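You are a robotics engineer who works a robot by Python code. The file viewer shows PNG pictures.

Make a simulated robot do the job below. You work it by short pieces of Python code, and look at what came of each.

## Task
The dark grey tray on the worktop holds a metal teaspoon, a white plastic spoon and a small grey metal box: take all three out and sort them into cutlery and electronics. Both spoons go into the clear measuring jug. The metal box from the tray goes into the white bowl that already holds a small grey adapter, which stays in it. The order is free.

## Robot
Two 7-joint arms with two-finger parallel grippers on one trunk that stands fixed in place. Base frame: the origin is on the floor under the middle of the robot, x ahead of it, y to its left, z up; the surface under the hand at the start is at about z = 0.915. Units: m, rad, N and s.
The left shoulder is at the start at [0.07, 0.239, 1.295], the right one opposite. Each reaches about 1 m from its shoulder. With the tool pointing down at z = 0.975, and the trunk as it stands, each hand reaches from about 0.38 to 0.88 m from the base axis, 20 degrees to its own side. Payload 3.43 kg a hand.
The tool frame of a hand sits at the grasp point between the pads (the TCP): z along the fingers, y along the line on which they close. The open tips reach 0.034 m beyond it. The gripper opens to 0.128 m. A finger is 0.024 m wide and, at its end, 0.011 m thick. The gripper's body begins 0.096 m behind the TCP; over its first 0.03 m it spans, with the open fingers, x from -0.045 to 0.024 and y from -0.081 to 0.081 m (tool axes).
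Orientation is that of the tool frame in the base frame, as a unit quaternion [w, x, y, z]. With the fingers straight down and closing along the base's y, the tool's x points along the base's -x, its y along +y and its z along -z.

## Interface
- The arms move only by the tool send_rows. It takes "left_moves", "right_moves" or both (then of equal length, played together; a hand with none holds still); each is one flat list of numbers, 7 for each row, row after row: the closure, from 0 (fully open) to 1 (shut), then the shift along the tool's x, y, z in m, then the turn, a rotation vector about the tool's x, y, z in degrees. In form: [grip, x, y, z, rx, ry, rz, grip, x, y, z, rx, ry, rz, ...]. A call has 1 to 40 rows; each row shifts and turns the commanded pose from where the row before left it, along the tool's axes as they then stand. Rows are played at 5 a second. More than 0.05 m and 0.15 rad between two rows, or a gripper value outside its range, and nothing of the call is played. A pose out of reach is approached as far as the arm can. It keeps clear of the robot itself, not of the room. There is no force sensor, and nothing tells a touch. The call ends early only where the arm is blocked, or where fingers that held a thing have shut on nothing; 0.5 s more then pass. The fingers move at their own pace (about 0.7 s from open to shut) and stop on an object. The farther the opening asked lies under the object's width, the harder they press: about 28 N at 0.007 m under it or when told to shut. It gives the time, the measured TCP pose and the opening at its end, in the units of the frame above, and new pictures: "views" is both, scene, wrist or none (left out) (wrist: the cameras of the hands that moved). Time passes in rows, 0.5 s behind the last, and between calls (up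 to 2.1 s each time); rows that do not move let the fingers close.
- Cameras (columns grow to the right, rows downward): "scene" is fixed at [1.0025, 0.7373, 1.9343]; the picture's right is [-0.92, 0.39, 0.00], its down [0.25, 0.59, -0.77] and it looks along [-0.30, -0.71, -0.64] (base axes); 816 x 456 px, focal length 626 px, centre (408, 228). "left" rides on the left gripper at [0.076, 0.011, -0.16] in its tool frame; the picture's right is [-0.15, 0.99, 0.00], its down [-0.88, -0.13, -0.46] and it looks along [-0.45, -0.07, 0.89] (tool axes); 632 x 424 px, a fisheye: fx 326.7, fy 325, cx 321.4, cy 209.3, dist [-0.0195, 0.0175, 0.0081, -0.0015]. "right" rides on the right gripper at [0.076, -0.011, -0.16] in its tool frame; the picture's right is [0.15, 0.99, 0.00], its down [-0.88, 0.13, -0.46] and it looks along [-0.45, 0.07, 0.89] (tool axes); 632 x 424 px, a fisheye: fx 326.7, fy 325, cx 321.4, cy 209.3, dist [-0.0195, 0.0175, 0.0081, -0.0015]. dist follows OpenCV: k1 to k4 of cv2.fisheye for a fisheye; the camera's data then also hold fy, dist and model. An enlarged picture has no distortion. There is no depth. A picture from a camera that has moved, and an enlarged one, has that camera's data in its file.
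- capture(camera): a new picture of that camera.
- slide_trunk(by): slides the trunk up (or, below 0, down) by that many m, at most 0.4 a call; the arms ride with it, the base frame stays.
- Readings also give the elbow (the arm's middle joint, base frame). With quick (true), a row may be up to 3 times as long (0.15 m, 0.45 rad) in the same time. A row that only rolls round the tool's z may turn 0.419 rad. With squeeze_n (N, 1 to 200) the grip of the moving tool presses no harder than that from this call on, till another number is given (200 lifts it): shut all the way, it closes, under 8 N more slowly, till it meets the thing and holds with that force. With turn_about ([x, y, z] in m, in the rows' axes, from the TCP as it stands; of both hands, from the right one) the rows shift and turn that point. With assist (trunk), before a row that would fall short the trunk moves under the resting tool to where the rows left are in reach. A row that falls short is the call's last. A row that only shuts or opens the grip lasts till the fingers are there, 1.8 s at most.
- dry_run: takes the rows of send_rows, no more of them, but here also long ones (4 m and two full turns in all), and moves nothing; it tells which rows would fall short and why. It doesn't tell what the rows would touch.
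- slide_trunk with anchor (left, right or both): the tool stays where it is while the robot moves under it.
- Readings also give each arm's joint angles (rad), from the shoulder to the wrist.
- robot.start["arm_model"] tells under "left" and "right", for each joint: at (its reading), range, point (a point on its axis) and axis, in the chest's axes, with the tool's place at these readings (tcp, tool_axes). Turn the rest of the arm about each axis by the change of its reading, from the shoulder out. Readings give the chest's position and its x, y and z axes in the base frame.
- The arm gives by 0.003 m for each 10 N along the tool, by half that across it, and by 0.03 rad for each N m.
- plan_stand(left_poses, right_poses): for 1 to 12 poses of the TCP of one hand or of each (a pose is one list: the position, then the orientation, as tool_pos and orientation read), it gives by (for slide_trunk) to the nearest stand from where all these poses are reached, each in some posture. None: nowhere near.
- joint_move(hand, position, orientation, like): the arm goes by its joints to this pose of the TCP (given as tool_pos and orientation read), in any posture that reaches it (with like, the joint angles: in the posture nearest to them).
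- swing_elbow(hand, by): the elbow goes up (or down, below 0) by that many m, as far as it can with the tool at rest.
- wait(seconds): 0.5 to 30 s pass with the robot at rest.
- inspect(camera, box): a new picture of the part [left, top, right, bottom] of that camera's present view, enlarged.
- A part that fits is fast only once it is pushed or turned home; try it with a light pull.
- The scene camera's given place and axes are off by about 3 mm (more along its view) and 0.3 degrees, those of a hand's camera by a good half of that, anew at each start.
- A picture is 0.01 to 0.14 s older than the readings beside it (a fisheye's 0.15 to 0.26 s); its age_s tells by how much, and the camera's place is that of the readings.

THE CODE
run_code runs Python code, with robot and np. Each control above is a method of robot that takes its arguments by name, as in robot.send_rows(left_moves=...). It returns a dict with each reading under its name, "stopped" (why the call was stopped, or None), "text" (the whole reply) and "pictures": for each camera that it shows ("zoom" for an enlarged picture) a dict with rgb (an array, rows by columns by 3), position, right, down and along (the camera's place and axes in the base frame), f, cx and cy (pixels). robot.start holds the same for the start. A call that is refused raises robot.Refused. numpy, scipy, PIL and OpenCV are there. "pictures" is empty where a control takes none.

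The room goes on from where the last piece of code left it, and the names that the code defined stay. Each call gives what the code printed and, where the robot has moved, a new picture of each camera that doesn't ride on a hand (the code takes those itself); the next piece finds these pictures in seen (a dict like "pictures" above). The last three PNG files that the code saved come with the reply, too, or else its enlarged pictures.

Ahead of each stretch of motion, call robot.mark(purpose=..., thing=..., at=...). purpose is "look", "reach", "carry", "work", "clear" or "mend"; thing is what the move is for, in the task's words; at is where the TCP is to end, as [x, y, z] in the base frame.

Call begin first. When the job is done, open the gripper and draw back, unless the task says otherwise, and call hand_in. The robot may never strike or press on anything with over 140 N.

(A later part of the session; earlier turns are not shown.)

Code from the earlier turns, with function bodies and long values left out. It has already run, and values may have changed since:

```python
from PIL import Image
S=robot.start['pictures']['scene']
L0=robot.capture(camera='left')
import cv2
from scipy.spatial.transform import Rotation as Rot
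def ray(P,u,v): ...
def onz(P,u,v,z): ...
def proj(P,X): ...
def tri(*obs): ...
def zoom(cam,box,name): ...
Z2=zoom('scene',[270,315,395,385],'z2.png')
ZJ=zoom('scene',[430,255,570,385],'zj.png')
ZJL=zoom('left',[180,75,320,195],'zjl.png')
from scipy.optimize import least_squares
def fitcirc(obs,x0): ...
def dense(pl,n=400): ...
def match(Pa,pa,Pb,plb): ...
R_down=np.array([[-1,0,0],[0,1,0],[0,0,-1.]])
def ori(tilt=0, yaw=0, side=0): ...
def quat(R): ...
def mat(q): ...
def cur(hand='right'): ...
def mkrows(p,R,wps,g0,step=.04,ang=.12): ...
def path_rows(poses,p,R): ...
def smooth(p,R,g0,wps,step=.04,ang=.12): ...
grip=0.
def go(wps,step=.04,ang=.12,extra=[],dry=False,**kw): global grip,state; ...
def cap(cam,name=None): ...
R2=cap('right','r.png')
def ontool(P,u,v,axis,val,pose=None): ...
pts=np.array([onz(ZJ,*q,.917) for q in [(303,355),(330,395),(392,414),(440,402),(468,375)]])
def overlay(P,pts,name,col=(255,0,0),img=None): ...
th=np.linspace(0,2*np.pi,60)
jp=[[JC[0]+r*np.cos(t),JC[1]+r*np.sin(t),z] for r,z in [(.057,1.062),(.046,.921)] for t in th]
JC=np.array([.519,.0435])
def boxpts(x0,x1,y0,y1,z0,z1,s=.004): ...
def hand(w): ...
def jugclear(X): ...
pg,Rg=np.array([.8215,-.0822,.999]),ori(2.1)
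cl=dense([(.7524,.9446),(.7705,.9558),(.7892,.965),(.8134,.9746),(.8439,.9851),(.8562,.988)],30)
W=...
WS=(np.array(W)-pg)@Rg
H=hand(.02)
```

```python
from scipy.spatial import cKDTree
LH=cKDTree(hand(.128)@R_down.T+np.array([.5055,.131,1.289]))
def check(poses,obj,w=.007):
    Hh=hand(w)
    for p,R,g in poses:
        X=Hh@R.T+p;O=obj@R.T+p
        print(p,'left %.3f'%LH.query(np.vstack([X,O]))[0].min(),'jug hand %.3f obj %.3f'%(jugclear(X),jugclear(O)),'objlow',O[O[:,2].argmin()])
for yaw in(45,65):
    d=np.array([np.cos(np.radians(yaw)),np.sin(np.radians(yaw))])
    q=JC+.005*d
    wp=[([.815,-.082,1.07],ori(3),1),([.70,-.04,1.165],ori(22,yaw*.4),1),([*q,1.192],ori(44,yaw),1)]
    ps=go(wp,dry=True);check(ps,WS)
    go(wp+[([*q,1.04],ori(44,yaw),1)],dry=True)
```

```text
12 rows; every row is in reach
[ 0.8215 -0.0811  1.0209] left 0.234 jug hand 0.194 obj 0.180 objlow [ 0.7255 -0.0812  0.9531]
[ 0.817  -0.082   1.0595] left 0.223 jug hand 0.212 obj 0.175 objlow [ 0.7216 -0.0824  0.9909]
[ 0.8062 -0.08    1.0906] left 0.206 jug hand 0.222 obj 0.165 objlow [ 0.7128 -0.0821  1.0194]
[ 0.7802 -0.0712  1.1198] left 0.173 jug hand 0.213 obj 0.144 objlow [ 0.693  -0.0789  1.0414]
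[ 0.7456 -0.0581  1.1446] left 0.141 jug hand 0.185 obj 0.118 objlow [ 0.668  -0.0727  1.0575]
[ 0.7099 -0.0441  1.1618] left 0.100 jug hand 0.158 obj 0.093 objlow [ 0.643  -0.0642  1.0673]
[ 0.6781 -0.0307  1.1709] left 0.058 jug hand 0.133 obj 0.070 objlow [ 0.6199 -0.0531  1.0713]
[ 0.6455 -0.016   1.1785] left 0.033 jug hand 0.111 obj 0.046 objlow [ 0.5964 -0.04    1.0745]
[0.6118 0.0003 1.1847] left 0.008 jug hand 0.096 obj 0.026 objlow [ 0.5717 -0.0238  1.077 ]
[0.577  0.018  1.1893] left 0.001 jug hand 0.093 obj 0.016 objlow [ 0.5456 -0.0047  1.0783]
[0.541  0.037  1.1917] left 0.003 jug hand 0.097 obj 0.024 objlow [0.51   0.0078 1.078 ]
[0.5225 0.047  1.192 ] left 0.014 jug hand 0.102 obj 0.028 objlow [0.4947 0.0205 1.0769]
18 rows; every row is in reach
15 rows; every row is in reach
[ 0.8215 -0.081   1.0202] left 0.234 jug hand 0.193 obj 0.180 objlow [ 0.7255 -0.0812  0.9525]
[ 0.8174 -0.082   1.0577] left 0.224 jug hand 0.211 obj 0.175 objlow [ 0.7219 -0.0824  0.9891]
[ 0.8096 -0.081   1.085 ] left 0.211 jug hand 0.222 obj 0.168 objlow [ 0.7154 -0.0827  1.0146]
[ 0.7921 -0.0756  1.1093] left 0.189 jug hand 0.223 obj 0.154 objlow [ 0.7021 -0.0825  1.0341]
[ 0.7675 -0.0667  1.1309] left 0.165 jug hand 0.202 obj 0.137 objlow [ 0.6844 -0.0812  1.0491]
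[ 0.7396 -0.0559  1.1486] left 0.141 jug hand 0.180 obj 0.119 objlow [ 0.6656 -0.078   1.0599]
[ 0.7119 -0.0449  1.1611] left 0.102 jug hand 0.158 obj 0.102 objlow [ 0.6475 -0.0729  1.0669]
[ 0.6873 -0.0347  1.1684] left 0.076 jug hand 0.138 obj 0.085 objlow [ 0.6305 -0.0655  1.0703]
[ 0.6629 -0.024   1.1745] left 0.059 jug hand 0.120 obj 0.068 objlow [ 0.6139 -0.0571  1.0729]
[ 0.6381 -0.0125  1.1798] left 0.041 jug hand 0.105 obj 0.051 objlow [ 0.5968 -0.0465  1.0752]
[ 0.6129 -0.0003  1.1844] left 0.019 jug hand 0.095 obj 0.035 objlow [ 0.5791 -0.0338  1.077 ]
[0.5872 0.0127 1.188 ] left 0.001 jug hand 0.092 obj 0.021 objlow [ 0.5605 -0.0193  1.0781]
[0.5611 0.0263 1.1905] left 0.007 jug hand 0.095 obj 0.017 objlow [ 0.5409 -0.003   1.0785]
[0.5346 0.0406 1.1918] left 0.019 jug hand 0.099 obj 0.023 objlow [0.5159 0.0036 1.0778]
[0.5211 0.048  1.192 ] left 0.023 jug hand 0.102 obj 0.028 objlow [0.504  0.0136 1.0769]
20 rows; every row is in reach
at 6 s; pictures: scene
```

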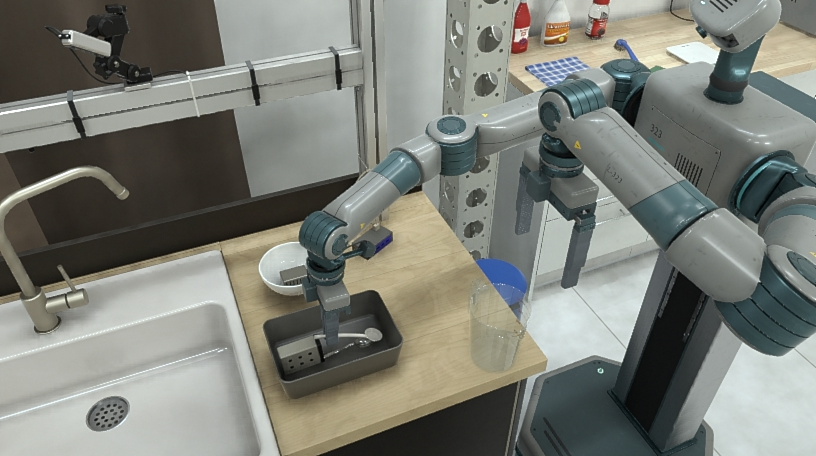

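```python
LH=cKDTree(hand(.128)@R_down.T+np.array([.5055,.281,1.289]))
yaw=35;d=np.array([np.cos(np.radians(yaw)),np.sin(np.radians(yaw))]);q=JC+.005*d
wp=[([.815,-.082,1.07],ori(3),1),([.70,-.04,1.17],ori(22,yaw*.4),1),([*q,1.197],ori(44,yaw),1)]
ps=smooth(pg,Rg,1,wp);check(ps,WS)
rows=path_rows(ps,pg,Rg);n=len(ps)
ly=[.015,.03,.03,.03,.03,.015]+[0]*(n-6)
lrows=sum([[0,0,y,0,0,0,0] for y in ly],[])
t=robot.dry_run(right_moves=rows,left_moves=lrows)['text'];print(t)
if 'every row is in reach' in t and 'short' not in t:
    robot.mark(purpose='carry',thing='white plastic spoon',at=[float(q[0]),float(q[1]),1.04])
    state=robot.send_rows(right_moves=rows,left_moves=lrows);print(state['text'])
    cmd=(ps[-1][0],ps[-1][1])
    R3=cap('right','r.png');L3=cap('left','l.png');Z4=zoom('scene',[420,200,600,380],'z.png')
```

```text
[ 0.8209 -0.0822  1.0203] left 0.335 jug hand 0.194 obj 0.180 objlow [ 0.7248 -0.0817  0.9527]
[ 0.8168 -0.0821  1.0591] left 0.325 jug hand 0.212 obj 0.175 objlow [ 0.7214 -0.0815  0.9905]
[ 0.8069 -0.08    1.0909] left 0.313 jug hand 0.223 obj 0.165 objlow [ 0.7134 -0.0816  1.0196]
[ 0.782  -0.0716  1.1211] left 0.286 jug hand 0.216 obj 0.144 objlow [ 0.6943 -0.0773  1.043 ]
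[ 0.7482 -0.059   1.1471] left 0.242 jug hand 0.190 obj 0.118 objlow [ 0.6694 -0.0701  1.0606]
[ 0.7128 -0.0452  1.1656] left 0.208 jug hand 0.163 obj 0.093 objlow [ 0.644  -0.0607  1.0716]
[ 0.6809 -0.032   1.1753] left 0.186 jug hand 0.139 obj 0.069 objlow [ 0.6204 -0.0492  1.076 ]
[ 0.6483 -0.0173  1.1831] left 0.163 jug hand 0.117 obj 0.046 objlow [ 0.5964 -0.036   1.0793]
[ 0.6143 -0.0009  1.1895] left 0.140 jug hand 0.102 obj 0.027 objlow [ 0.571  -0.0199  1.0819]
[0.5788 0.0169 1.1942] left 0.122 jug hand 0.098 obj 0.022 objlow [ 0.5447 -0.002   1.0833]
[0.542  0.0362 1.1967] left 0.113 jug hand 0.102 obj 0.030 objlow [0.5066 0.0125 1.0831]
[0.5231 0.0464 1.197 ] left 0.114 jug hand 0.107 obj 0.031 objlow [0.4911 0.0251 1.0819]
every row is in reach
time_s: 9.8
left_tool_pos: [0.5029, 0.284, 1.2896]
left_orientation: [-0.001, 0.0, 1.0, -0.001]
left_gripper_width: 0.1281
left_joint angles: [2.068, 0.906, -1.567, 1.953, 2.011, -1.815, 1.103]
left_elbow: [0.3231, 0.5557, 1.434]
right_tool_pos: [0.521, 0.0462, 1.1971]
right_orientation: [0.359, -0.276, 0.884, 0.113]
right_gripper_width: 0.006
right_joint angles: [1.815, 0.398, -1.587, 2.33, -2.126, 1.323, -1.686]
right_elbow: [0.4655, -0.3759, 1.3909]
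left joints allow a turn about the tool's z of: [4.189, -2.269]
right joints allow a turn about the tool's z of: [5.236, -2.618]
trunk travel left (down, up): [-0.775, 0.165]
chest position: [0.005, 0.0007, 1.2943]
chest axes: [[1.0, 0.0, -0.0038], [0.0, 1.0, -0.0009], [0.0038, 0.0009, 1.0]]
at 10 s; pictures: scene, r.png, l.png, z.png
```

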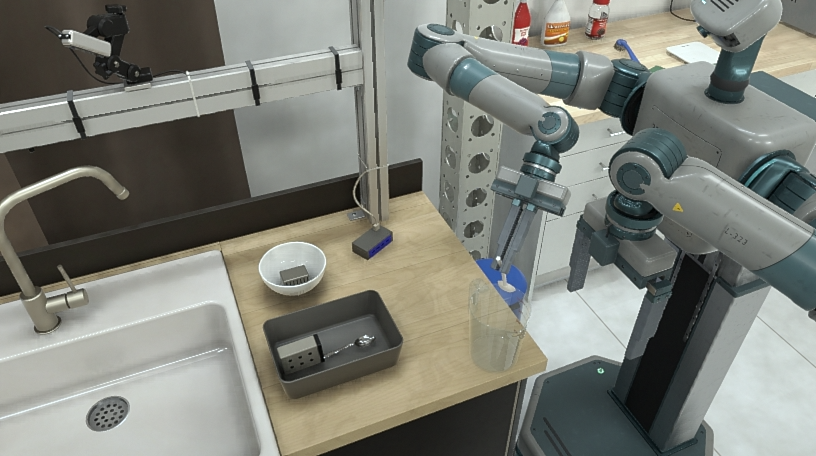

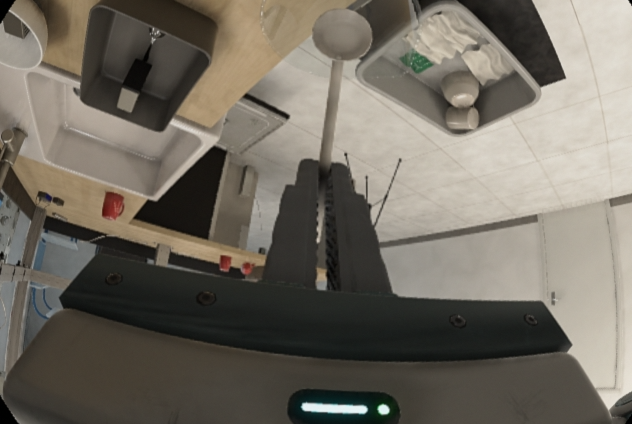

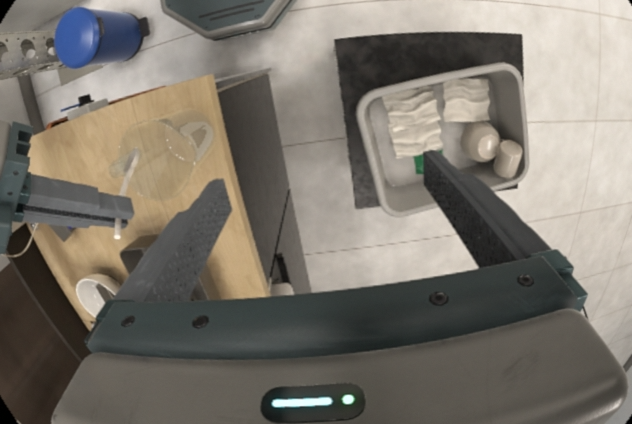

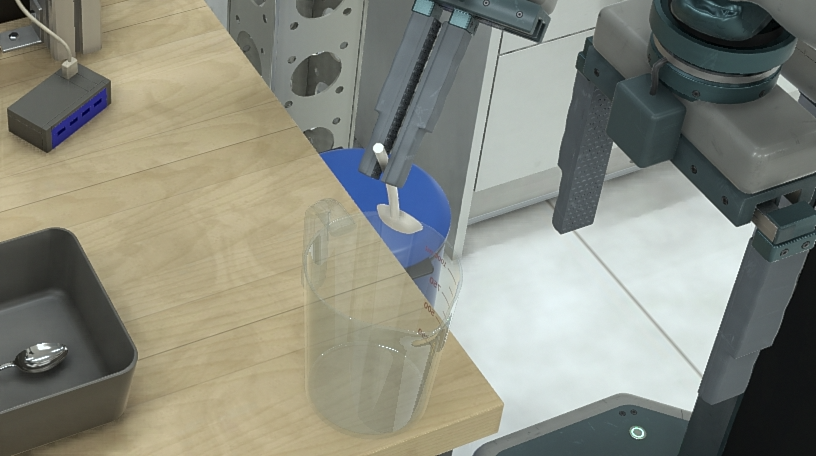

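```python
ZL2=zoom('left',[85,100,235,250],'tmp.png')
p,R=cmd
jp=[[JC[0]+r*np.cos(t),JC[1]+r*np.sin(t),z] for r,z in [(.057,1.062),(.047,.921)] for t in th]
for P,nm in((ZL2,'o1.png'),(Z4,'o2.png')):
    im=overlay(P,jp,None);overlay(P,(WS@R.T+p)[::3],nm,(0,255,0),im)
```

```text
at 10 s; pictures: tmp.png, o1.png, o2.png
```

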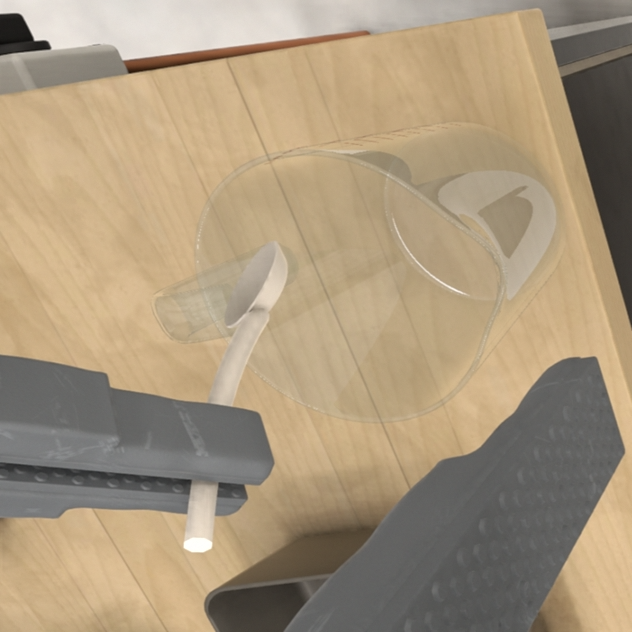

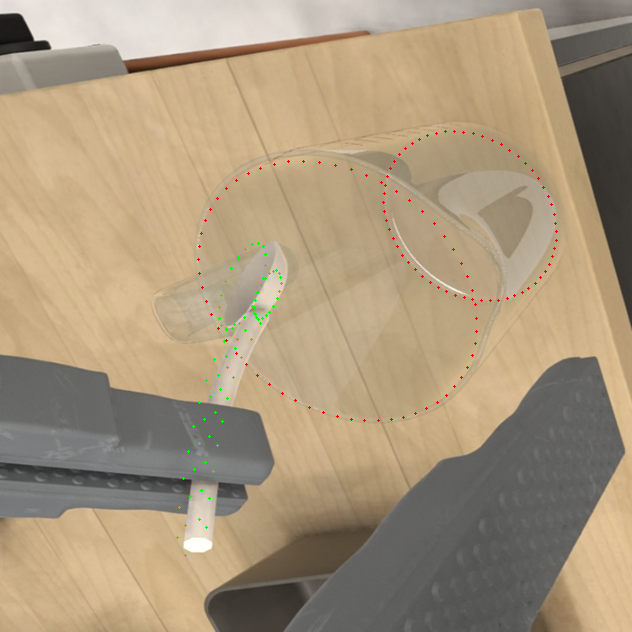

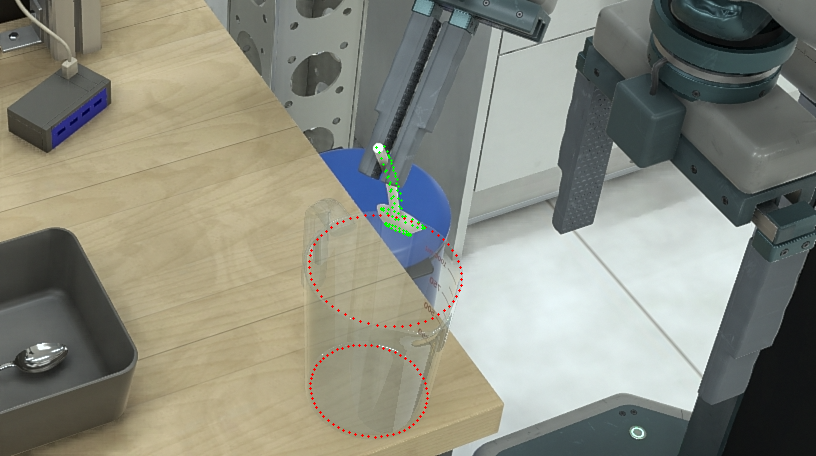

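```python
def go(wps,step=.04,ang=.12,extra=[],pre=[],dry=False,**kw):
    global state,grip,cmd
    p,R=cmd;g0=pre[-7] if len(pre) else grip
    poses=smooth(p,R,g0,wps,step,ang) if wps else []
    rows=list(pre)+path_rows(poses,p,R)+list(extra)
    d=robot.dry_run(right_moves=rows)['text']
    print(len(rows)//7,'rows;',d)
    if dry or 'every row is in reach' not in d: return poses
    state=robot.send_rows(right_moves=rows,**kw);grip=rows[-7]
    if poses: cmd=(poses[-1][0],poses[-1][1])
    print('stopped',state['stopped'],'| cmd',cmd[0],'meas',state['right_tool_pos'],'angerr',np.degrees(Rot.from_matrix(cmd[1].T@cur()[1]).as_rotvec()),'w',state['right_gripper_width'],state['right_joint angles'],state['right_elbow'],state['chest position'])
    return poses
grip=1
go([([*q,1.04],ori(44,yaw),1)],step=.03)
zoom('left',[85,100,235,250],'l.png');zoom('scene',[420,220,600,380],'z.png');R4=cap('right','r.png')
```

```text
7 rows; every row is in reach
stopped None | cmd [0.5231 0.0464 1.04  ] meas [0.5225, 0.046, 1.039] angerr [ 0.0297 -0.2661  0.3092] w 0.006 [1.511, 0.38, -1.789, 2.318, -2.559, 1.319, -1.63] [0.479, -0.3709, 1.2641] [0.0052, 0.0008, 1.2943]
at 12 s; pictures: scene, l.png, z.png, r.png
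```

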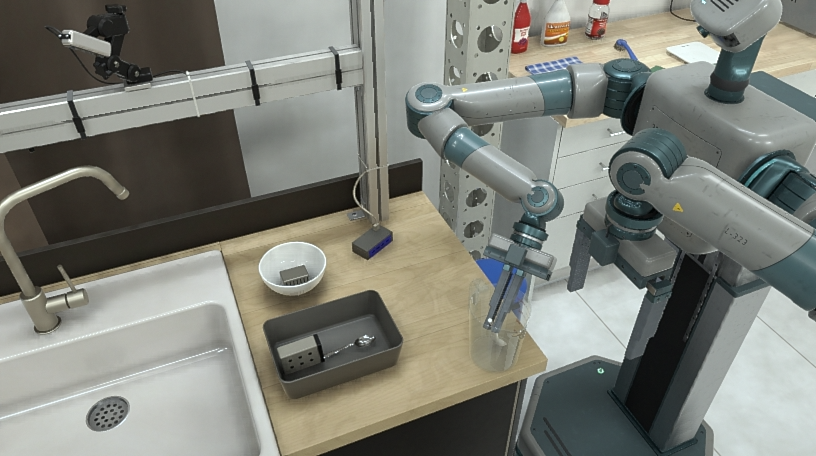

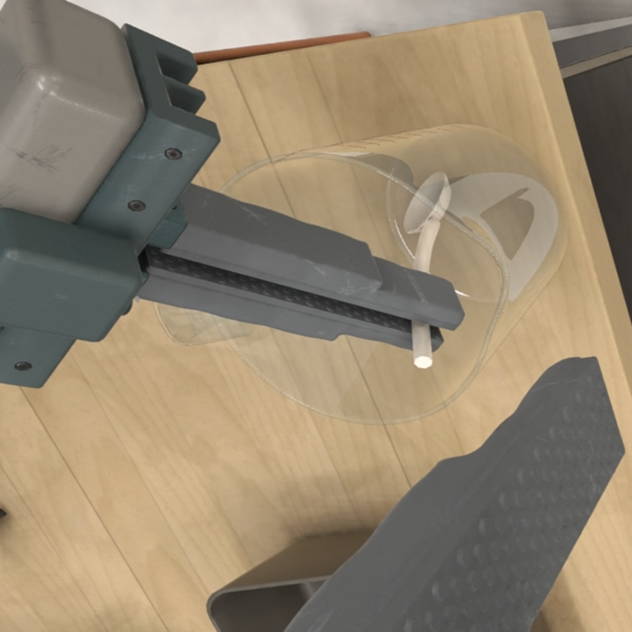

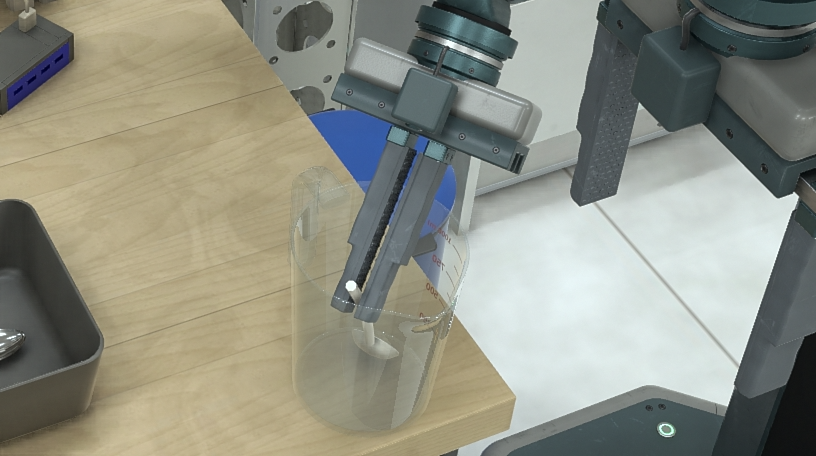

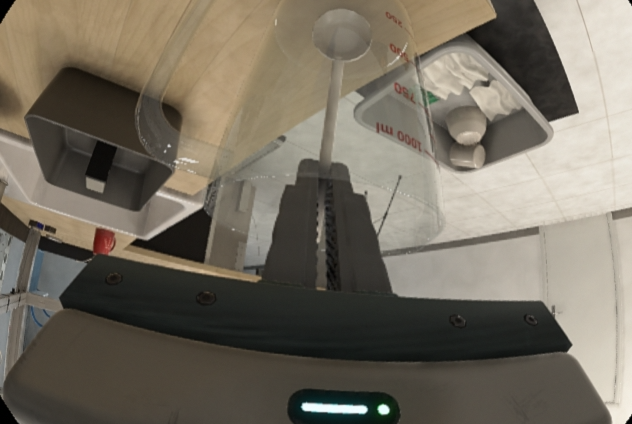

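```python
wp1=[([q[0]-.012*d[0],q[1]-.012*d[1],1.12],ori(42,yaw),.84)]
ps=smooth(*cmd,.84,wp1,.03);check(ps,WS[:1]*0,.021)
robot.mark(purpose='clear',thing='white plastic spoon',at=[float(x) for x in wp1[0][0]])
go(wp1,step=.03,pre=[.84,0,0,0,0,0,0]*2)
ZL3=zoom('left',[85,100,235,250],'l.png');Z5=zoom('scene',[430,255,570,385],'z.png')
```

```text
[0.5215 0.0452 1.0533] left 0.159 jug hand 0.014 obj 0.053 objlow [0.5215 0.0452 1.0533]
[0.5182 0.0429 1.08  ] left 0.145 jug hand 0.019 obj 0.059 objlow [0.5182 0.0429 1.08  ]
[0.5149 0.0406 1.1067] left 0.136 jug hand 0.035 obj 0.069 objlow [0.5149 0.0406 1.1067]
[0.5133 0.0395 1.12  ] left 0.133 jug hand 0.042 obj 0.077 objlow [0.5133 0.0395 1.12  ]
6 rows; every row is in reach
stopped None | cmd [0.5133 0.0395 1.12  ] meas [0.5135, 0.0406, 1.1207] angerr [ 0.3032 -0.2232  0.3437] w 0.0199 [1.684, 0.387, -1.684, 2.363, -2.292, 1.34, -1.641] [0.4801, -0.3701, 1.3361] [0.0051, 0.0008, 1.2942]
at 14 s; pictures: scene, l.png, z.png
```

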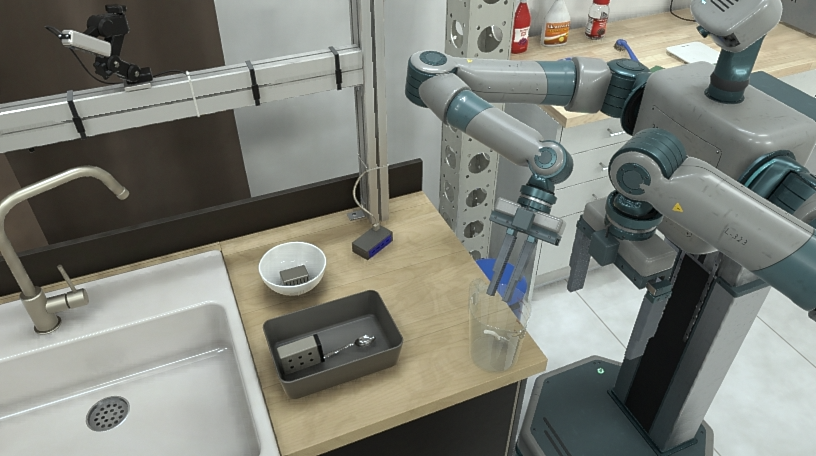

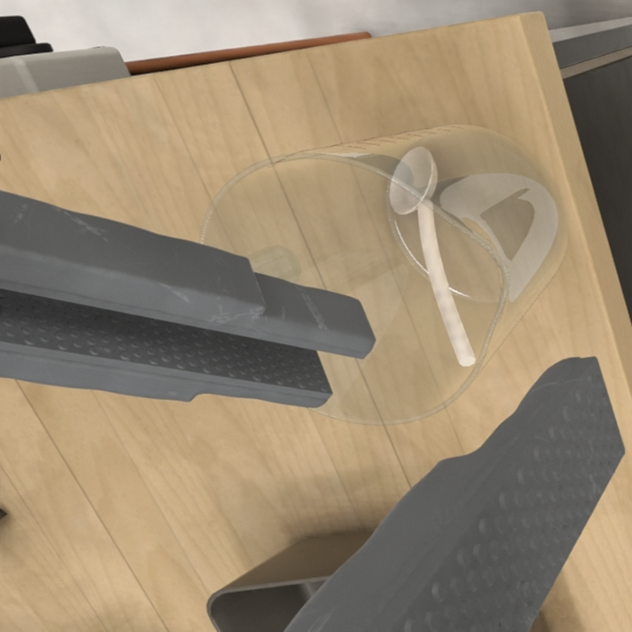

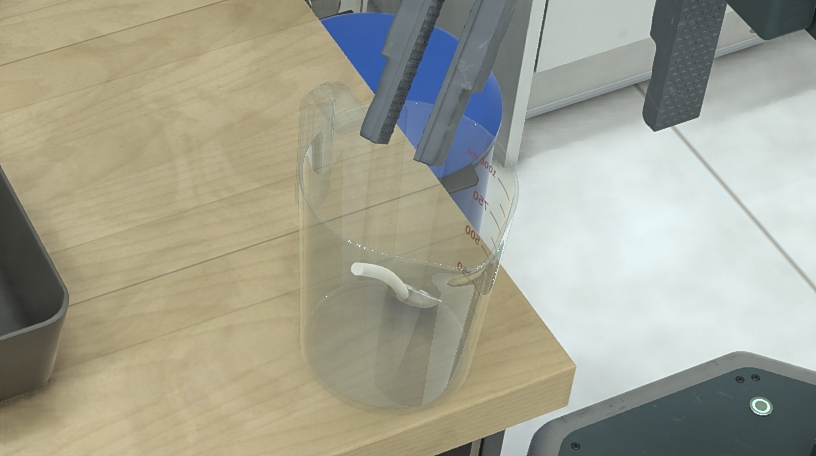

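```python
robot.mark(purpose='reach',thing='small grey metal box',at=[.877,-.082,.976])
go([([.68,-.035,1.115],ori(34,15),.65),([.855,-.082,1.04],ori(26,0),.52)])
R5=cap('right','r.png');B1=zoom('right',[235,40,405,210],'b1.png');Z6=zoom('scene',[270,315,395,385],'z.png')
```

```text
11 rows; every row is in reach
stopped None | cmd [ 0.855 -0.082  1.04 ] meas [0.8542, -0.0833, 1.0425] angerr [ 0.189  -0.1267  0.3092] w 0.0599 [1.578, 0.236, -1.7, 1.07, -1.869, 1.166, -2.211] [0.4963, -0.3085, 1.2953] [0.0055, 0.0013, 1.2945]
at 16 s; pictures: scene, r.png, b1.png, z.png
```

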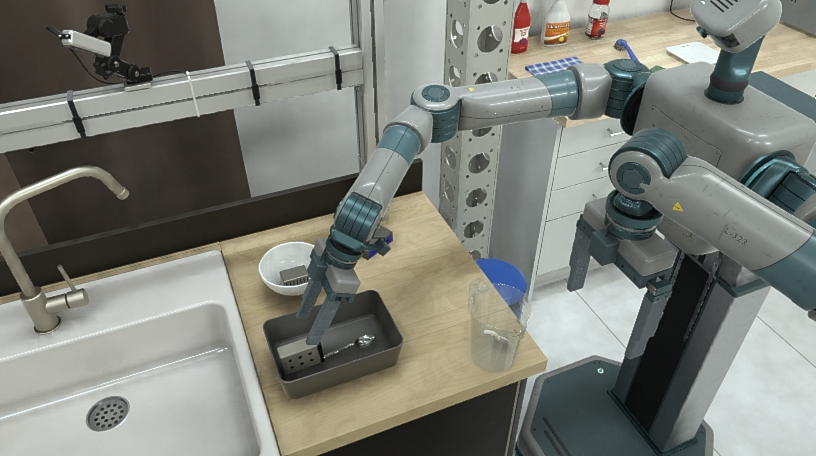

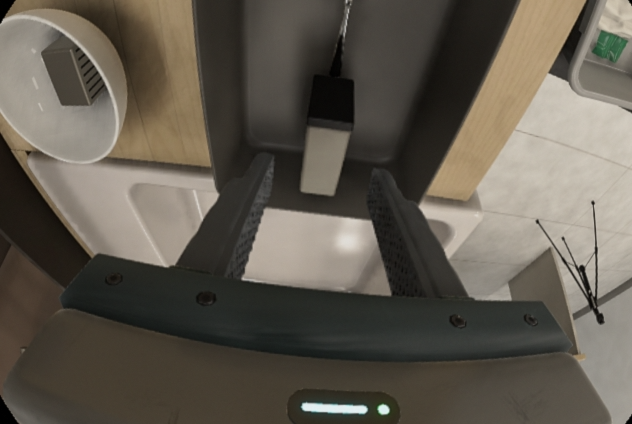

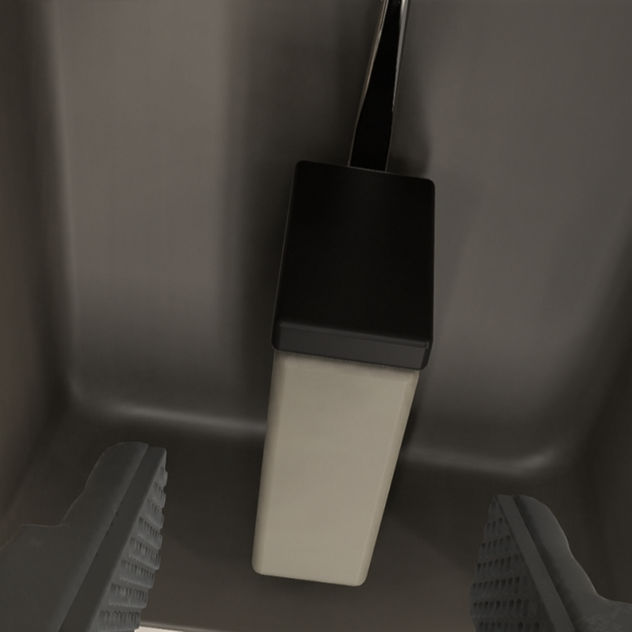

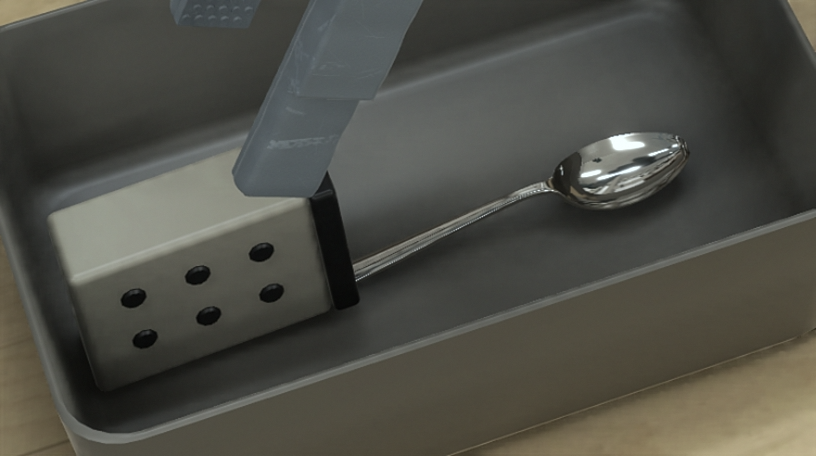

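```python
print('far -y',tri((Z2,49,214),(B1,253,571)))
print('far +y',tri((Z2,72,282),(B1,363,585)))
print('cap -y',tri((Z2,307,122),(B1,275,321)))
print('cap +y',tri((Z2,331,192),(B1,430,343)))
print('cap bot +y',tri((Z2,358,302),(B1,434,181)))
print('cap bot -y',onz(B1,297,161,.926))
def ony(P,u,v,y):
    o,dd=ray(P,u,v);return o+dd*(y-o[1])/dd[1]
for uv in[(100,391),(333,308),(72,282),(310,200)]: print(ony(Z6,*uv,-.0675))
for uv in[(690,147),(551,186),(520,196),(470,217),(420,243),(357,273)]: print('tea',ony(Z6,*uv,-.0825))
print('white in jug',tri((ZL3,467,361),(Z5,356,269)),tri((ZL3,414,180),(Z5,420,297)))
```

```text
far -y (array([ 0.929 , -0.0956,  0.9766]), [0.00023463466076437828, 0.00023463466076433388])
far +y (array([ 0.9287, -0.0669,  0.977 ]), [0.00020442524852105443, 0.00020442524852079115])
cap -y (array([ 0.8478, -0.0974,  0.9796]), [9.605687179784204e-05, 9.605687179803943e-05])
cap +y (array([ 0.8484, -0.0668,  0.98  ]), [0.001144194364038967, 0.0011441943640391825])
cap bot +y (array([ 0.8447, -0.0668,  0.9266]), [0.0010500333543270774, 0.0010500333543267892])
cap bot -y [ 0.8444 -0.0976  0.926 ]
[ 0.927  -0.0675  0.9241]
[ 0.8533 -0.0675  0.9278]
[ 0.9288 -0.0675  0.9766]
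[ 0.8557 -0.0675  0.9798]
tea [ 0.7302 -0.0825  0.9311]
tea [ 0.7769 -0.0825  0.9335]
tea [ 0.7872 -0.0825  0.9335]
tea [ 0.8039 -0.0825  0.9311]
tea [ 0.8207 -0.0825  0.9264]
tea [ 0.8416 -0.0825  0.9218]
white in jug (array([0.5635, 0.0706, 1.0344]), [0.0018095355096061437, 0.0018095355096061198]) (array([0.4916, 0.0292, 0.9372]), [0.00044772009945195544, 0.0004477200994519131])
at 16 s; pictures: none, as the robot has not moved
```

```python
go([([.877,-.0818,.974],ori(26,0),.6)],step=.025,extra=[1,0,0,0,0,0,0],squeeze_n=28)
R6=cap('right','r.png');Z7=zoom('scene',[270,315,395,385],'z.png')
```

```text
5 rows; every row is in reach
stopped None | cmd [ 0.877  -0.0818  0.974 ] meas [0.8731, -0.0814, 0.9761] angerr [ 0.1632 -0.1267  0.1976] w 0.0297 [1.478, 0.168, -1.716, 0.89, -1.887, 1.063, -2.29] [0.4927, -0.2796, 1.2508] [0.0058, 0.0014, 1.2945]
at 19 s; pictures: scene, r.png, z.png
```

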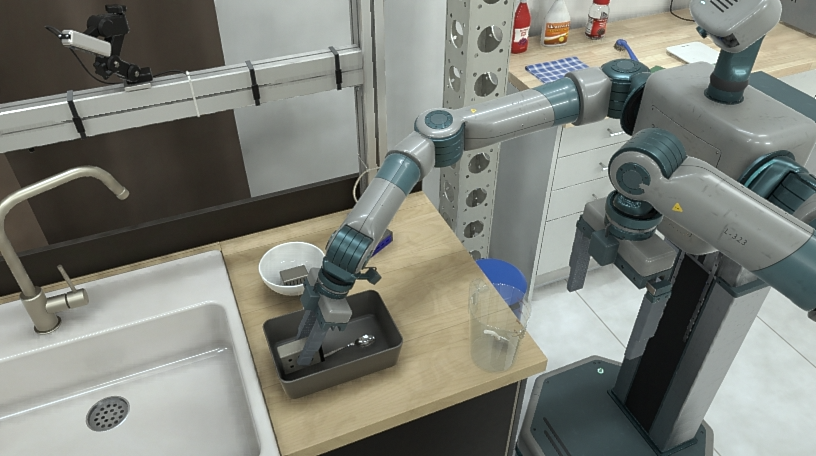

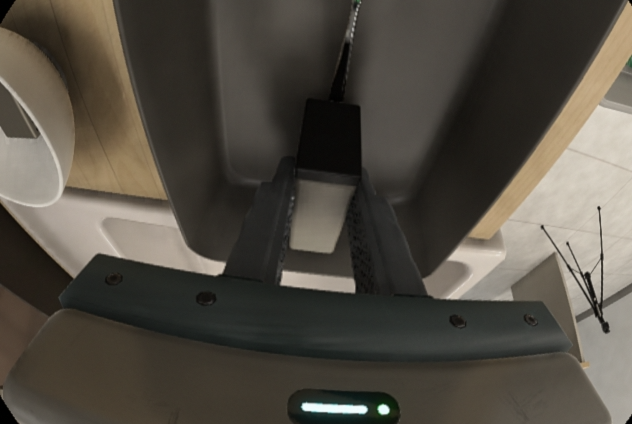

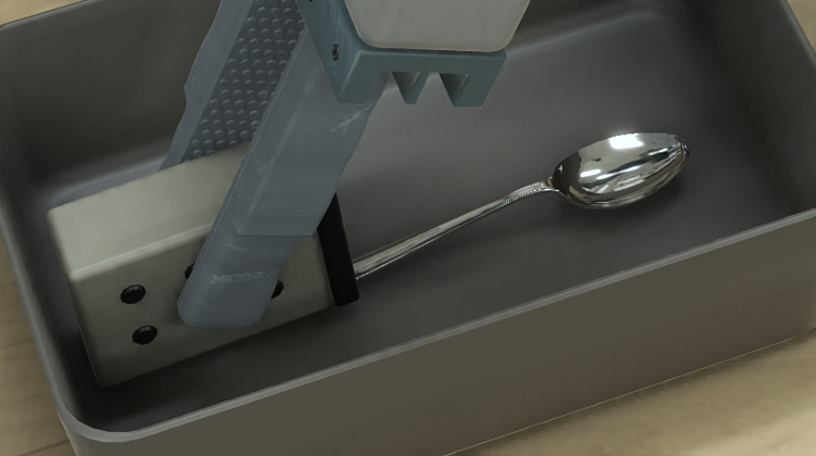

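```python
ZC=zoom('scene',[290,130,450,250],'zc.png')
ZC2=zoom('scene',[250,0,470,130],'zc2.png')
Image.fromarray(L0['pictures']['left']['rgb'][150:290,0:160]).resize((800,700),Image.LANCZOS).save('lc.png')
```

```text
at 19 s; pictures: zc.png, zc2.png, lc.png
```

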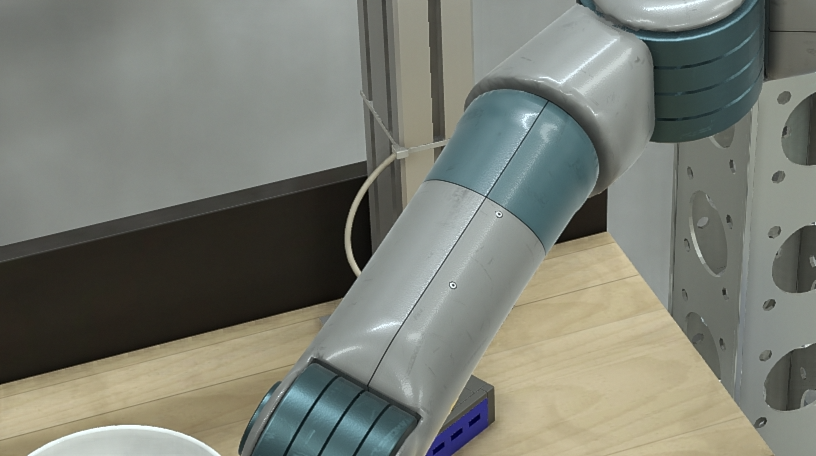

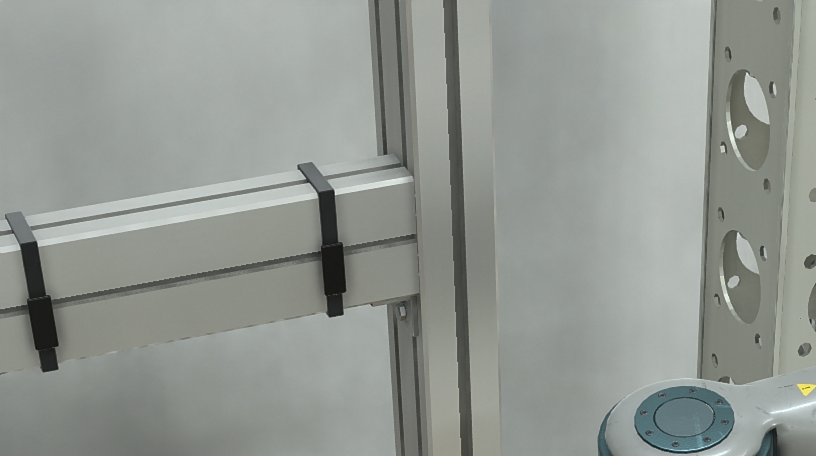

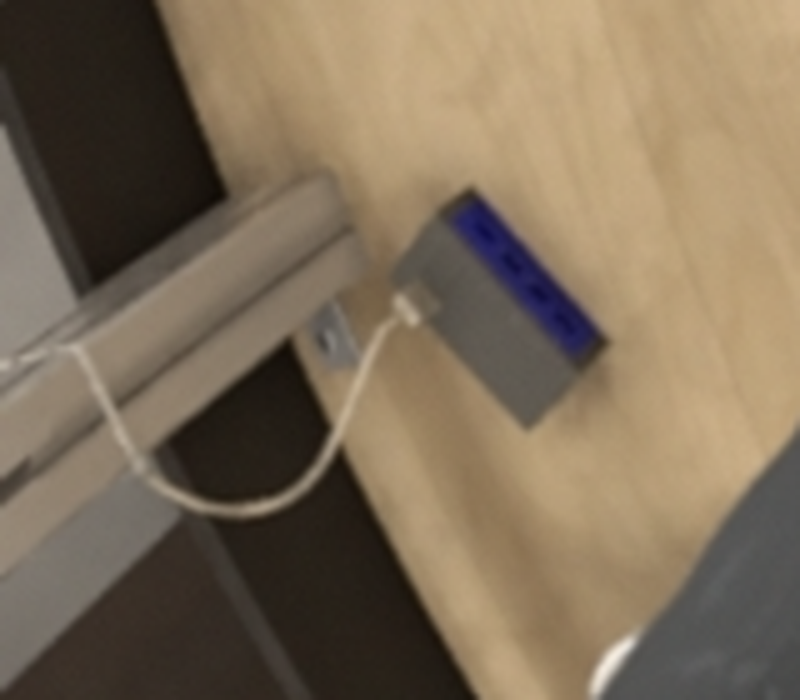

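```python
PL=L0['pictures']['left']
print(onz(PL,66,184.4,.915),onz(PL,74.4,206,.915),onz(S,389,222,.915),onz(S,371,226,.915))
yp=-.457
print('beam',ony(ZC2,415,180,yp),ony(ZC2,418,293,yp),ony(ZC2,495,200,yp),ony(ZC2,0,250,yp))
AM=robot.start['arm_model']['right']
def fk(qj,st=None):
    st=st or state;C=np.array(st['chest position']);CA=np.array(st['chest axes']).T
    Rm=np.eye(3);t=np.zeros(3);pts=[];axs=[]
    for i in range(7):
        a=np.array(AM['axis'][i]);pt=np.array(AM['point'][i]);pts.append(C+CA@(Rm@pt+t));axs.append(CA@Rm@a)
        Ri=Rot.from_rotvec(a/np.linalg.norm(a)*(qj[i]-AM['at'][i])).as_matrix();t=t+Rm@(pt-Ri@pt);Rm=Rm@Ri
    return C+CA@(Rm@AM['tcp']+t),CA@Rm@np.array(AM['tool_axes']).T,np.array(pts),np.array(axs)
def iktrack(poses,qj=None):
    qj=np.array(state['right_joint angles'] if qj is None else qj);out=[]
    for p,R,g in poses:
        for it in range(60):
            pp,RR,pts,axs=fk(qj);e=np.r_[p-pp,Rot.from_matrix(R@RR.T).as_rotvec()]
            J=np.r_[np.cross(axs,pp-pts).T,axs.T];qj=qj+.25*np.linalg.pinv(J)@e
        out.append((qj.copy(),fk(qj)[2]))
    return out
print(fk(state['right_joint angles'])[0],fk(state['right_joint angles'])[2][3])
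def postdist(pts):
    X=np.vstack([np.linspace(pts[i],pts[i+1],30) for i in(2,3,4,5)]);dx=np.maximum(0,np.maximum(.56-X[:,0],X[:,0]-.605));dy=np.maximum(0,np.maximum(-.5-X[:,1],X[:,1]+.455));return np.hypot(dx,dy).min()
bc=np.array([.8868,-.0822,.952]);bt=cmd[1].T@(bc-cmd[0])
for yw in(0,-15):
    Rb=ori(28.3,yw);pb=np.array([.839,-.3165,.98])-Rb@bt
    ps=go([([.87,-.082,1.055],ori(26),1),([pb[0]+.01,-.25,1.068],ori(28,yw*.8),1),(pb+[0,0,.035],Rb,1),(pb,Rb,1)],dry=True)
    for (qq,pts),pz in zip(iktrack(ps),ps): print(pz[0],'elbow',pts[3],'wrist',pts[5],'%.3f'%postdist(pts))
```

```text
[ 0.5542 -0.4534  0.915 ] [ 0.6087 -0.455   0.915 ] [ 0.5578 -0.4467  0.915 ] [ 0.6065 -0.4494  0.915 ]
beam [ 0.6052 -0.457   1.3839] [ 0.6068 -0.457   1.3104] [ 0.5542 -0.457   1.3623] [ 0.8541 -0.457   1.3845]
[ 0.87   -0.0828  0.978 ] [ 0.4964 -0.2771  1.2505]
11 rows; every row is in reach
[ 0.8759 -0.0818  0.9979] elbow [ 0.4977 -0.2725  1.2604] wrist [ 0.7724 -0.0818  1.21  ] 0.193
[ 0.8728 -0.0819  1.0399] elbow [ 0.4982 -0.2812  1.2849] wrist [ 0.7694 -0.0818  1.2521] 0.184
[ 0.8689 -0.083   1.0564] elbow [ 0.4976 -0.2878  1.295 ] wrist [ 0.7654 -0.0829  1.2685] 0.178
[ 0.8631 -0.1029  1.0611] elbow [ 0.494  -0.3119  1.2991] wrist [ 0.7586 -0.1028  1.2727] 0.158
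[ 0.8559 -0.1409  1.0645] elbow [ 0.4853 -0.3503  1.3024] wrist [ 0.7495 -0.1409  1.2752] 0.127
[ 0.8483 -0.1872  1.0668] elbow [ 0.4718 -0.3916  1.3042] wrist [ 0.7397 -0.1871  1.2763] 0.096
[ 0.8413 -0.2318  1.0679] elbow [ 0.4563 -0.427   1.3047] wrist [ 0.731  -0.2317  1.2765] 0.068
[ 0.8352 -0.27    1.0653] elbow [ 0.4418 -0.454   1.3028] wrist [ 0.724  -0.2699  1.2734] 0.045
[ 0.8294 -0.3084  1.0485] elbow [ 0.4271 -0.4774  1.2938] wrist [ 0.7177 -0.3084  1.2563] 0.027
[ 0.8283 -0.3161  1.0221] elbow [ 0.425  -0.4801  1.2806] wrist [ 0.7164 -0.316   1.2299] 0.024
[ 0.8283 -0.3161  1.0016] elbow [ 0.4259 -0.478   1.2703] wrist [ 0.7164 -0.316   1.2094] 0.025
11 rows; every row is in reach
[ 0.8759 -0.0818  0.9977] elbow [ 0.4977 -0.2725  1.2603] wrist [ 0.7724 -0.0818  1.2098] 0.193
[ 0.8729 -0.0819  1.0396] elbow [ 0.4982 -0.2812  1.2847] wrist [ 0.7694 -0.0818  1.2517] 0.184
[ 0.869  -0.0829  1.0563] elbow [ 0.4976 -0.2875  1.2949] wrist [ 0.7655 -0.0827  1.2684] 0.179
[ 0.8634 -0.1022  1.061 ] elbow [ 0.4946 -0.3085  1.2995] wrist [ 0.7589 -0.0992  1.2726] 0.160
[ 0.8564 -0.1397  1.0644] elbow [ 0.4875 -0.3421  1.3038] wrist [ 0.7504 -0.1313  1.2751] 0.134
[ 0.849  -0.1856  1.0667] elbow [ 0.4765 -0.3785  1.307 ] wrist [ 0.7415 -0.1707  1.2763] 0.106
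[ 0.842  -0.2301  1.0678] elbow [ 0.4638 -0.4105  1.3088] wrist [ 0.7338 -0.2093  1.2765] 0.081
[ 0.8359 -0.2678  1.0656] elbow [ 0.4518 -0.4356  1.3081] wrist [ 0.7275 -0.2429  1.2738] 0.061
[ 0.8299 -0.3058  1.0485] elbow [ 0.4393 -0.4583  1.2997] wrist [ 0.7218 -0.2775  1.2564] 0.041
[ 0.8288 -0.3134  1.0219] elbow [ 0.4377 -0.4607  1.2862] wrist [ 0.7207 -0.2844  1.2297] 0.038
[ 0.8288 -0.3134  1.0016] elbow [ 0.4386 -0.4587  1.2757] wrist [ 0.7207 -0.2844  1.2094] 0.039
at 19 s; pictures: scene
```

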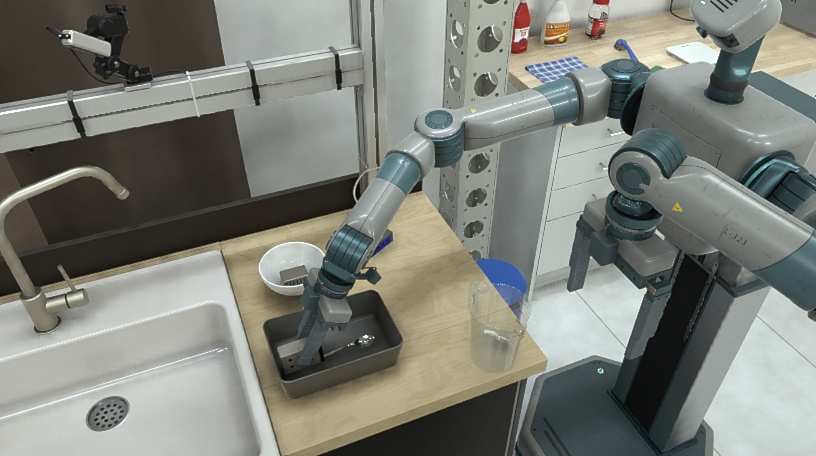

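```python
for yw in(-35,-45,-55):
    Rb=ori(28.3,yw);pb=np.array([.8395,-.3165,.98])-Rb@bt
    ps=go([([.87,-.082,1.055],ori(26),1),([pb[0]+.012,-.24,1.068],ori(28,yw*.8),1),(pb+[0,0,.035],Rb,1),(pb,Rb,1)],dry=True)
    tr=iktrack(ps);print(yw,pb,'min axis distance %.3f'%min(postdist(t[1]) for t in tr),tr[-1][0],tr[-1][1][3])
```

```text
11 rows; every row is in reach
-35 [ 0.831  -0.31    1.0016] min axis distance 0.066 [ 1.5459  0.5176 -1.7788  1.1799 -2.0043  1.2403 -1.7361] [ 0.4587 -0.4214  1.2787]
12 rows; every row is in reach
-45 [ 0.8322 -0.3087  1.0016] min axis distance 0.081 [ 1.5454  0.4603 -1.7853  1.1022 -1.9935  1.3124 -1.6   ] [ 0.4686 -0.399   1.278 ]
14 rows; every row is in reach
-55 [ 0.8337 -0.3075  1.0016] min axis distance 0.100 [ 1.5405  0.3975 -1.7867  0.999  -1.9729  1.3801 -1.4858] [ 0.4778 -0.3737  1.2757]
at 19 s; pictures: scene
```

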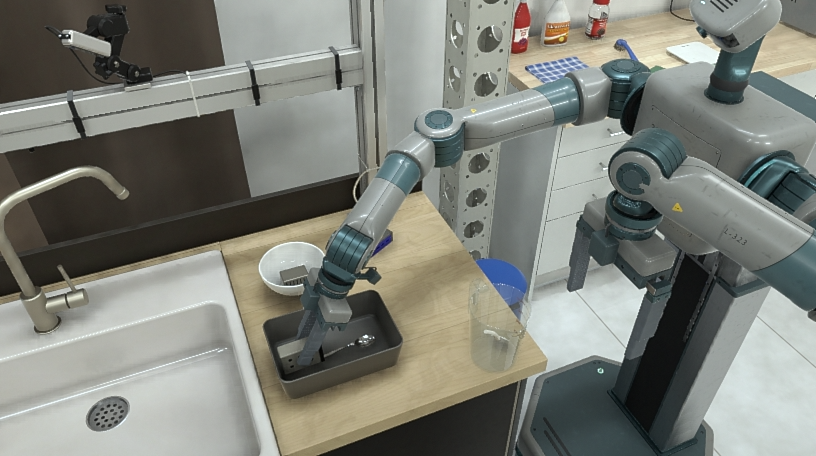

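```python
yw=-52;Rb=ori(28.3,yw);pb=np.array([.84,-.3165,.98])-Rb@bt
robot.mark(purpose='carry',thing='small grey metal box',at=[float(x) for x in pb])
go([([.87,-.082,1.055],ori(26),1,1.3),([pb[0]+.012,-.24,1.068],ori(28,yw*.8),1),(pb+[0,0,.03],Rb,1)])
R7=cap('right','r.png');Z8=zoom('scene',[240,232,350,302],'z.png');Z9=zoom('scene',[270,315,395,385],'z9.png')
```

```text
13 rows; every row is in reach
stopped stopped in row 7 (right hand): the held thing left the tool; the commanded pose is now the measured one | cmd [ 0.8337 -0.3078  1.0316] meas [0.8575, -0.1244, 1.0648] angerr [-18.5252   1.4881 -34.9453] w 0.0 [1.614, 0.269, -1.714, 1.08, -1.892, 1.239, -2.028] [0.4917, -0.3206, 1.3086] [0.0054, 0.0008, 1.2945]
at 20 s; pictures: scene, r.png, z.png, z9.png
```

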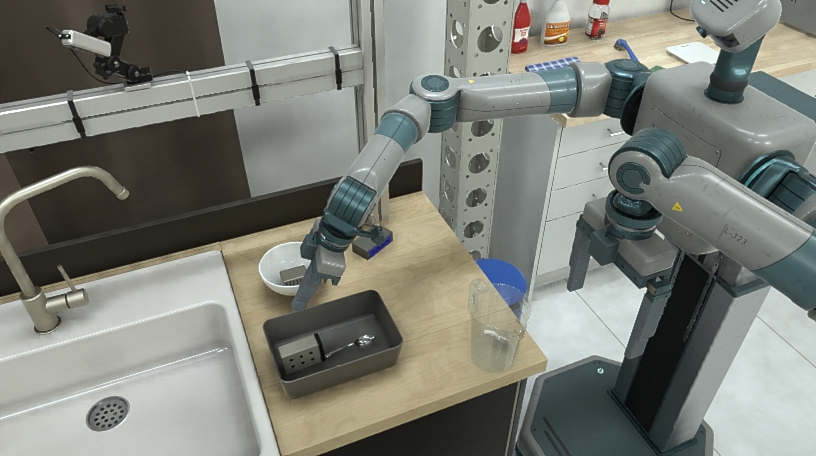

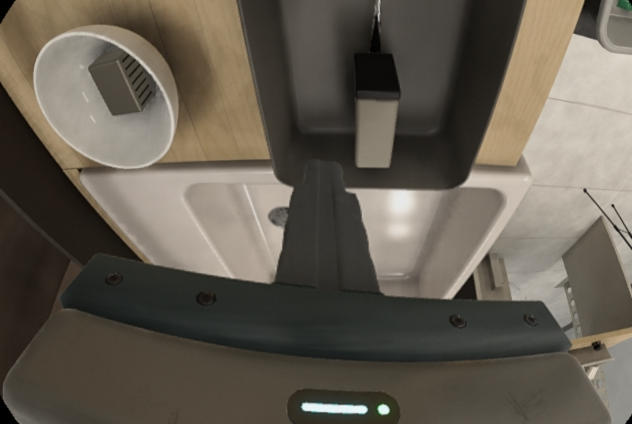

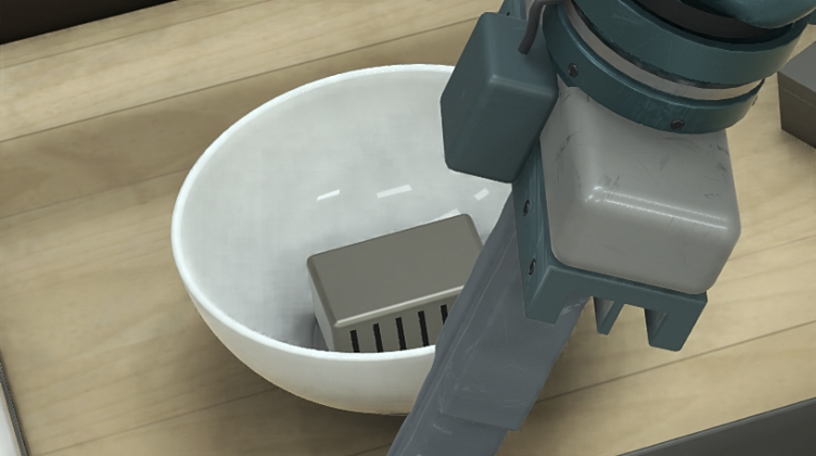

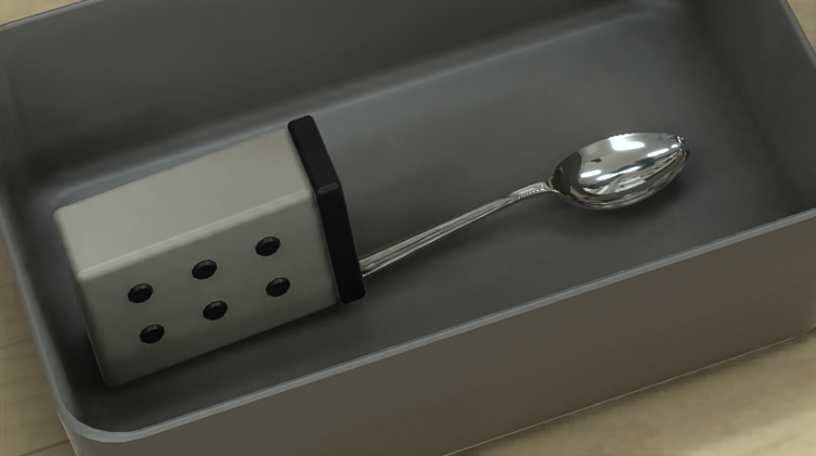

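```python
print(state['text'])
cmd=cur();grip=1
B2=zoom('right',[300,30,450,180],'b2.png')
```

```text
time_s: 20.4
left_tool_pos: [0.5025, 0.2834, 1.291]
left_orientation: [-0.001, 0.0, 1.0, -0.001]
left_gripper_width: 0.1281
left_joint angles: [2.07, 0.904, -1.566, 1.953, 2.012, -1.817, 1.103]
left_elbow: [0.3231, 0.5557, 1.434]
right_tool_pos: [0.8575, -0.1244, 1.0648]
right_orientation: [0.231, 0.106, 0.967, -0.023]
right_gripper_width: 0.0
right_joint angles: [1.614, 0.269, -1.714, 1.08, -1.892, 1.239, -2.028]
right_elbow: [0.4917, -0.3206, 1.3086]
right joints allow a turn about the tool's z of: [5.411, -0.873]
trunk travel left (down, up): [-0.775, 0.165]
chest position: [0.0054, 0.0008, 1.2945]
chest axes: [[1.0, 0.0, -0.0045], [0.0, 1.0, -0.0007], [0.0045, 0.0007, 1.0]]
stopped in row 7 (right hand): the held thing left the tool; the commanded pose is now the measured one
at 20 s; pictures: b2.png
```

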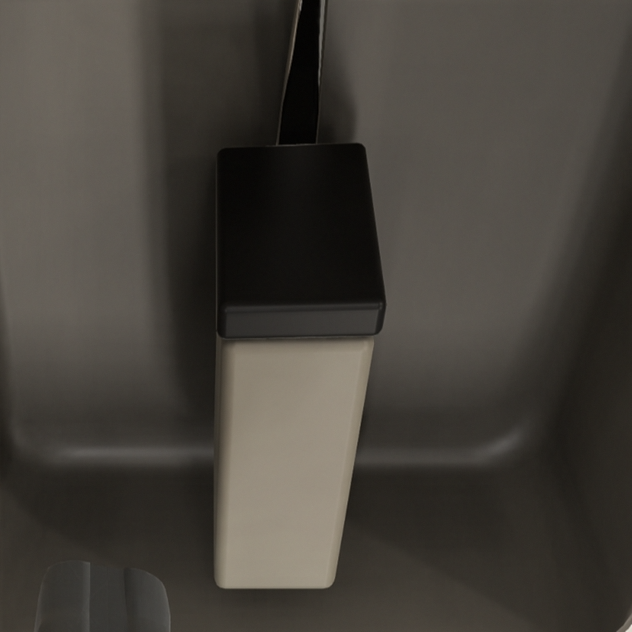

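```python
c=[tri((Z9,*a),(B2,*b)) for a,b in[((54,209),(215,586)),((78,277),(332,586)),((311,116),(222,307)),((337,186),(383,304)),((364,296),(365,144))]]
for x in c: print(x)
yb=np.mean([x[0][1] for x in c[:4]]);print(yb)
robot.mark(purpose='mend',thing='small grey metal box',at=[.877,float(yb),.969])
go([([.857,yb,1.035],ori(26,0),.52,1.6),([.877,yb,.969],ori(26,0),.56)],step=.03,extra=[1,0,0,0,0,0,0]*2,squeeze_n=200)
R8=cap('right','r.png');Z10=zoom('scene',[270,315,395,385],'z.png')
```

```text
(array([ 0.9274, -0.1039,  0.9706]), [0.0017841176191382682, 0.001784117619138296])
(array([ 0.9271, -0.0744,  0.9717]), [0.001520086672110562, 0.0015200866721105225])
(array([ 0.8455, -0.1037,  0.9751]), [0.00037793372031144987, 0.00037793372031147334])
(array([ 0.8461, -0.0728,  0.9759]), [7.354977035205815e-06, 7.354977035480101e-06])
(array([ 0.842 , -0.0726,  0.9219]), [0.00034100807663934977, 0.0003410080766392466])
-0.08870001709536182
9 rows; every row is in reach
stopped None | cmd [ 0.877  -0.0887  0.969 ] meas [0.8787, -0.087, 0.9692] angerr [ 0.1975  0.1224 -0.1631] w 0.0295 [1.47, 0.161, -1.716, 0.855, -1.878, 1.049, -2.323] [0.4947, -0.2735, 1.2481] [0.0056, 0.0014, 1.2945]
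at 24 s; pictures: scene, r.png, z.png
```

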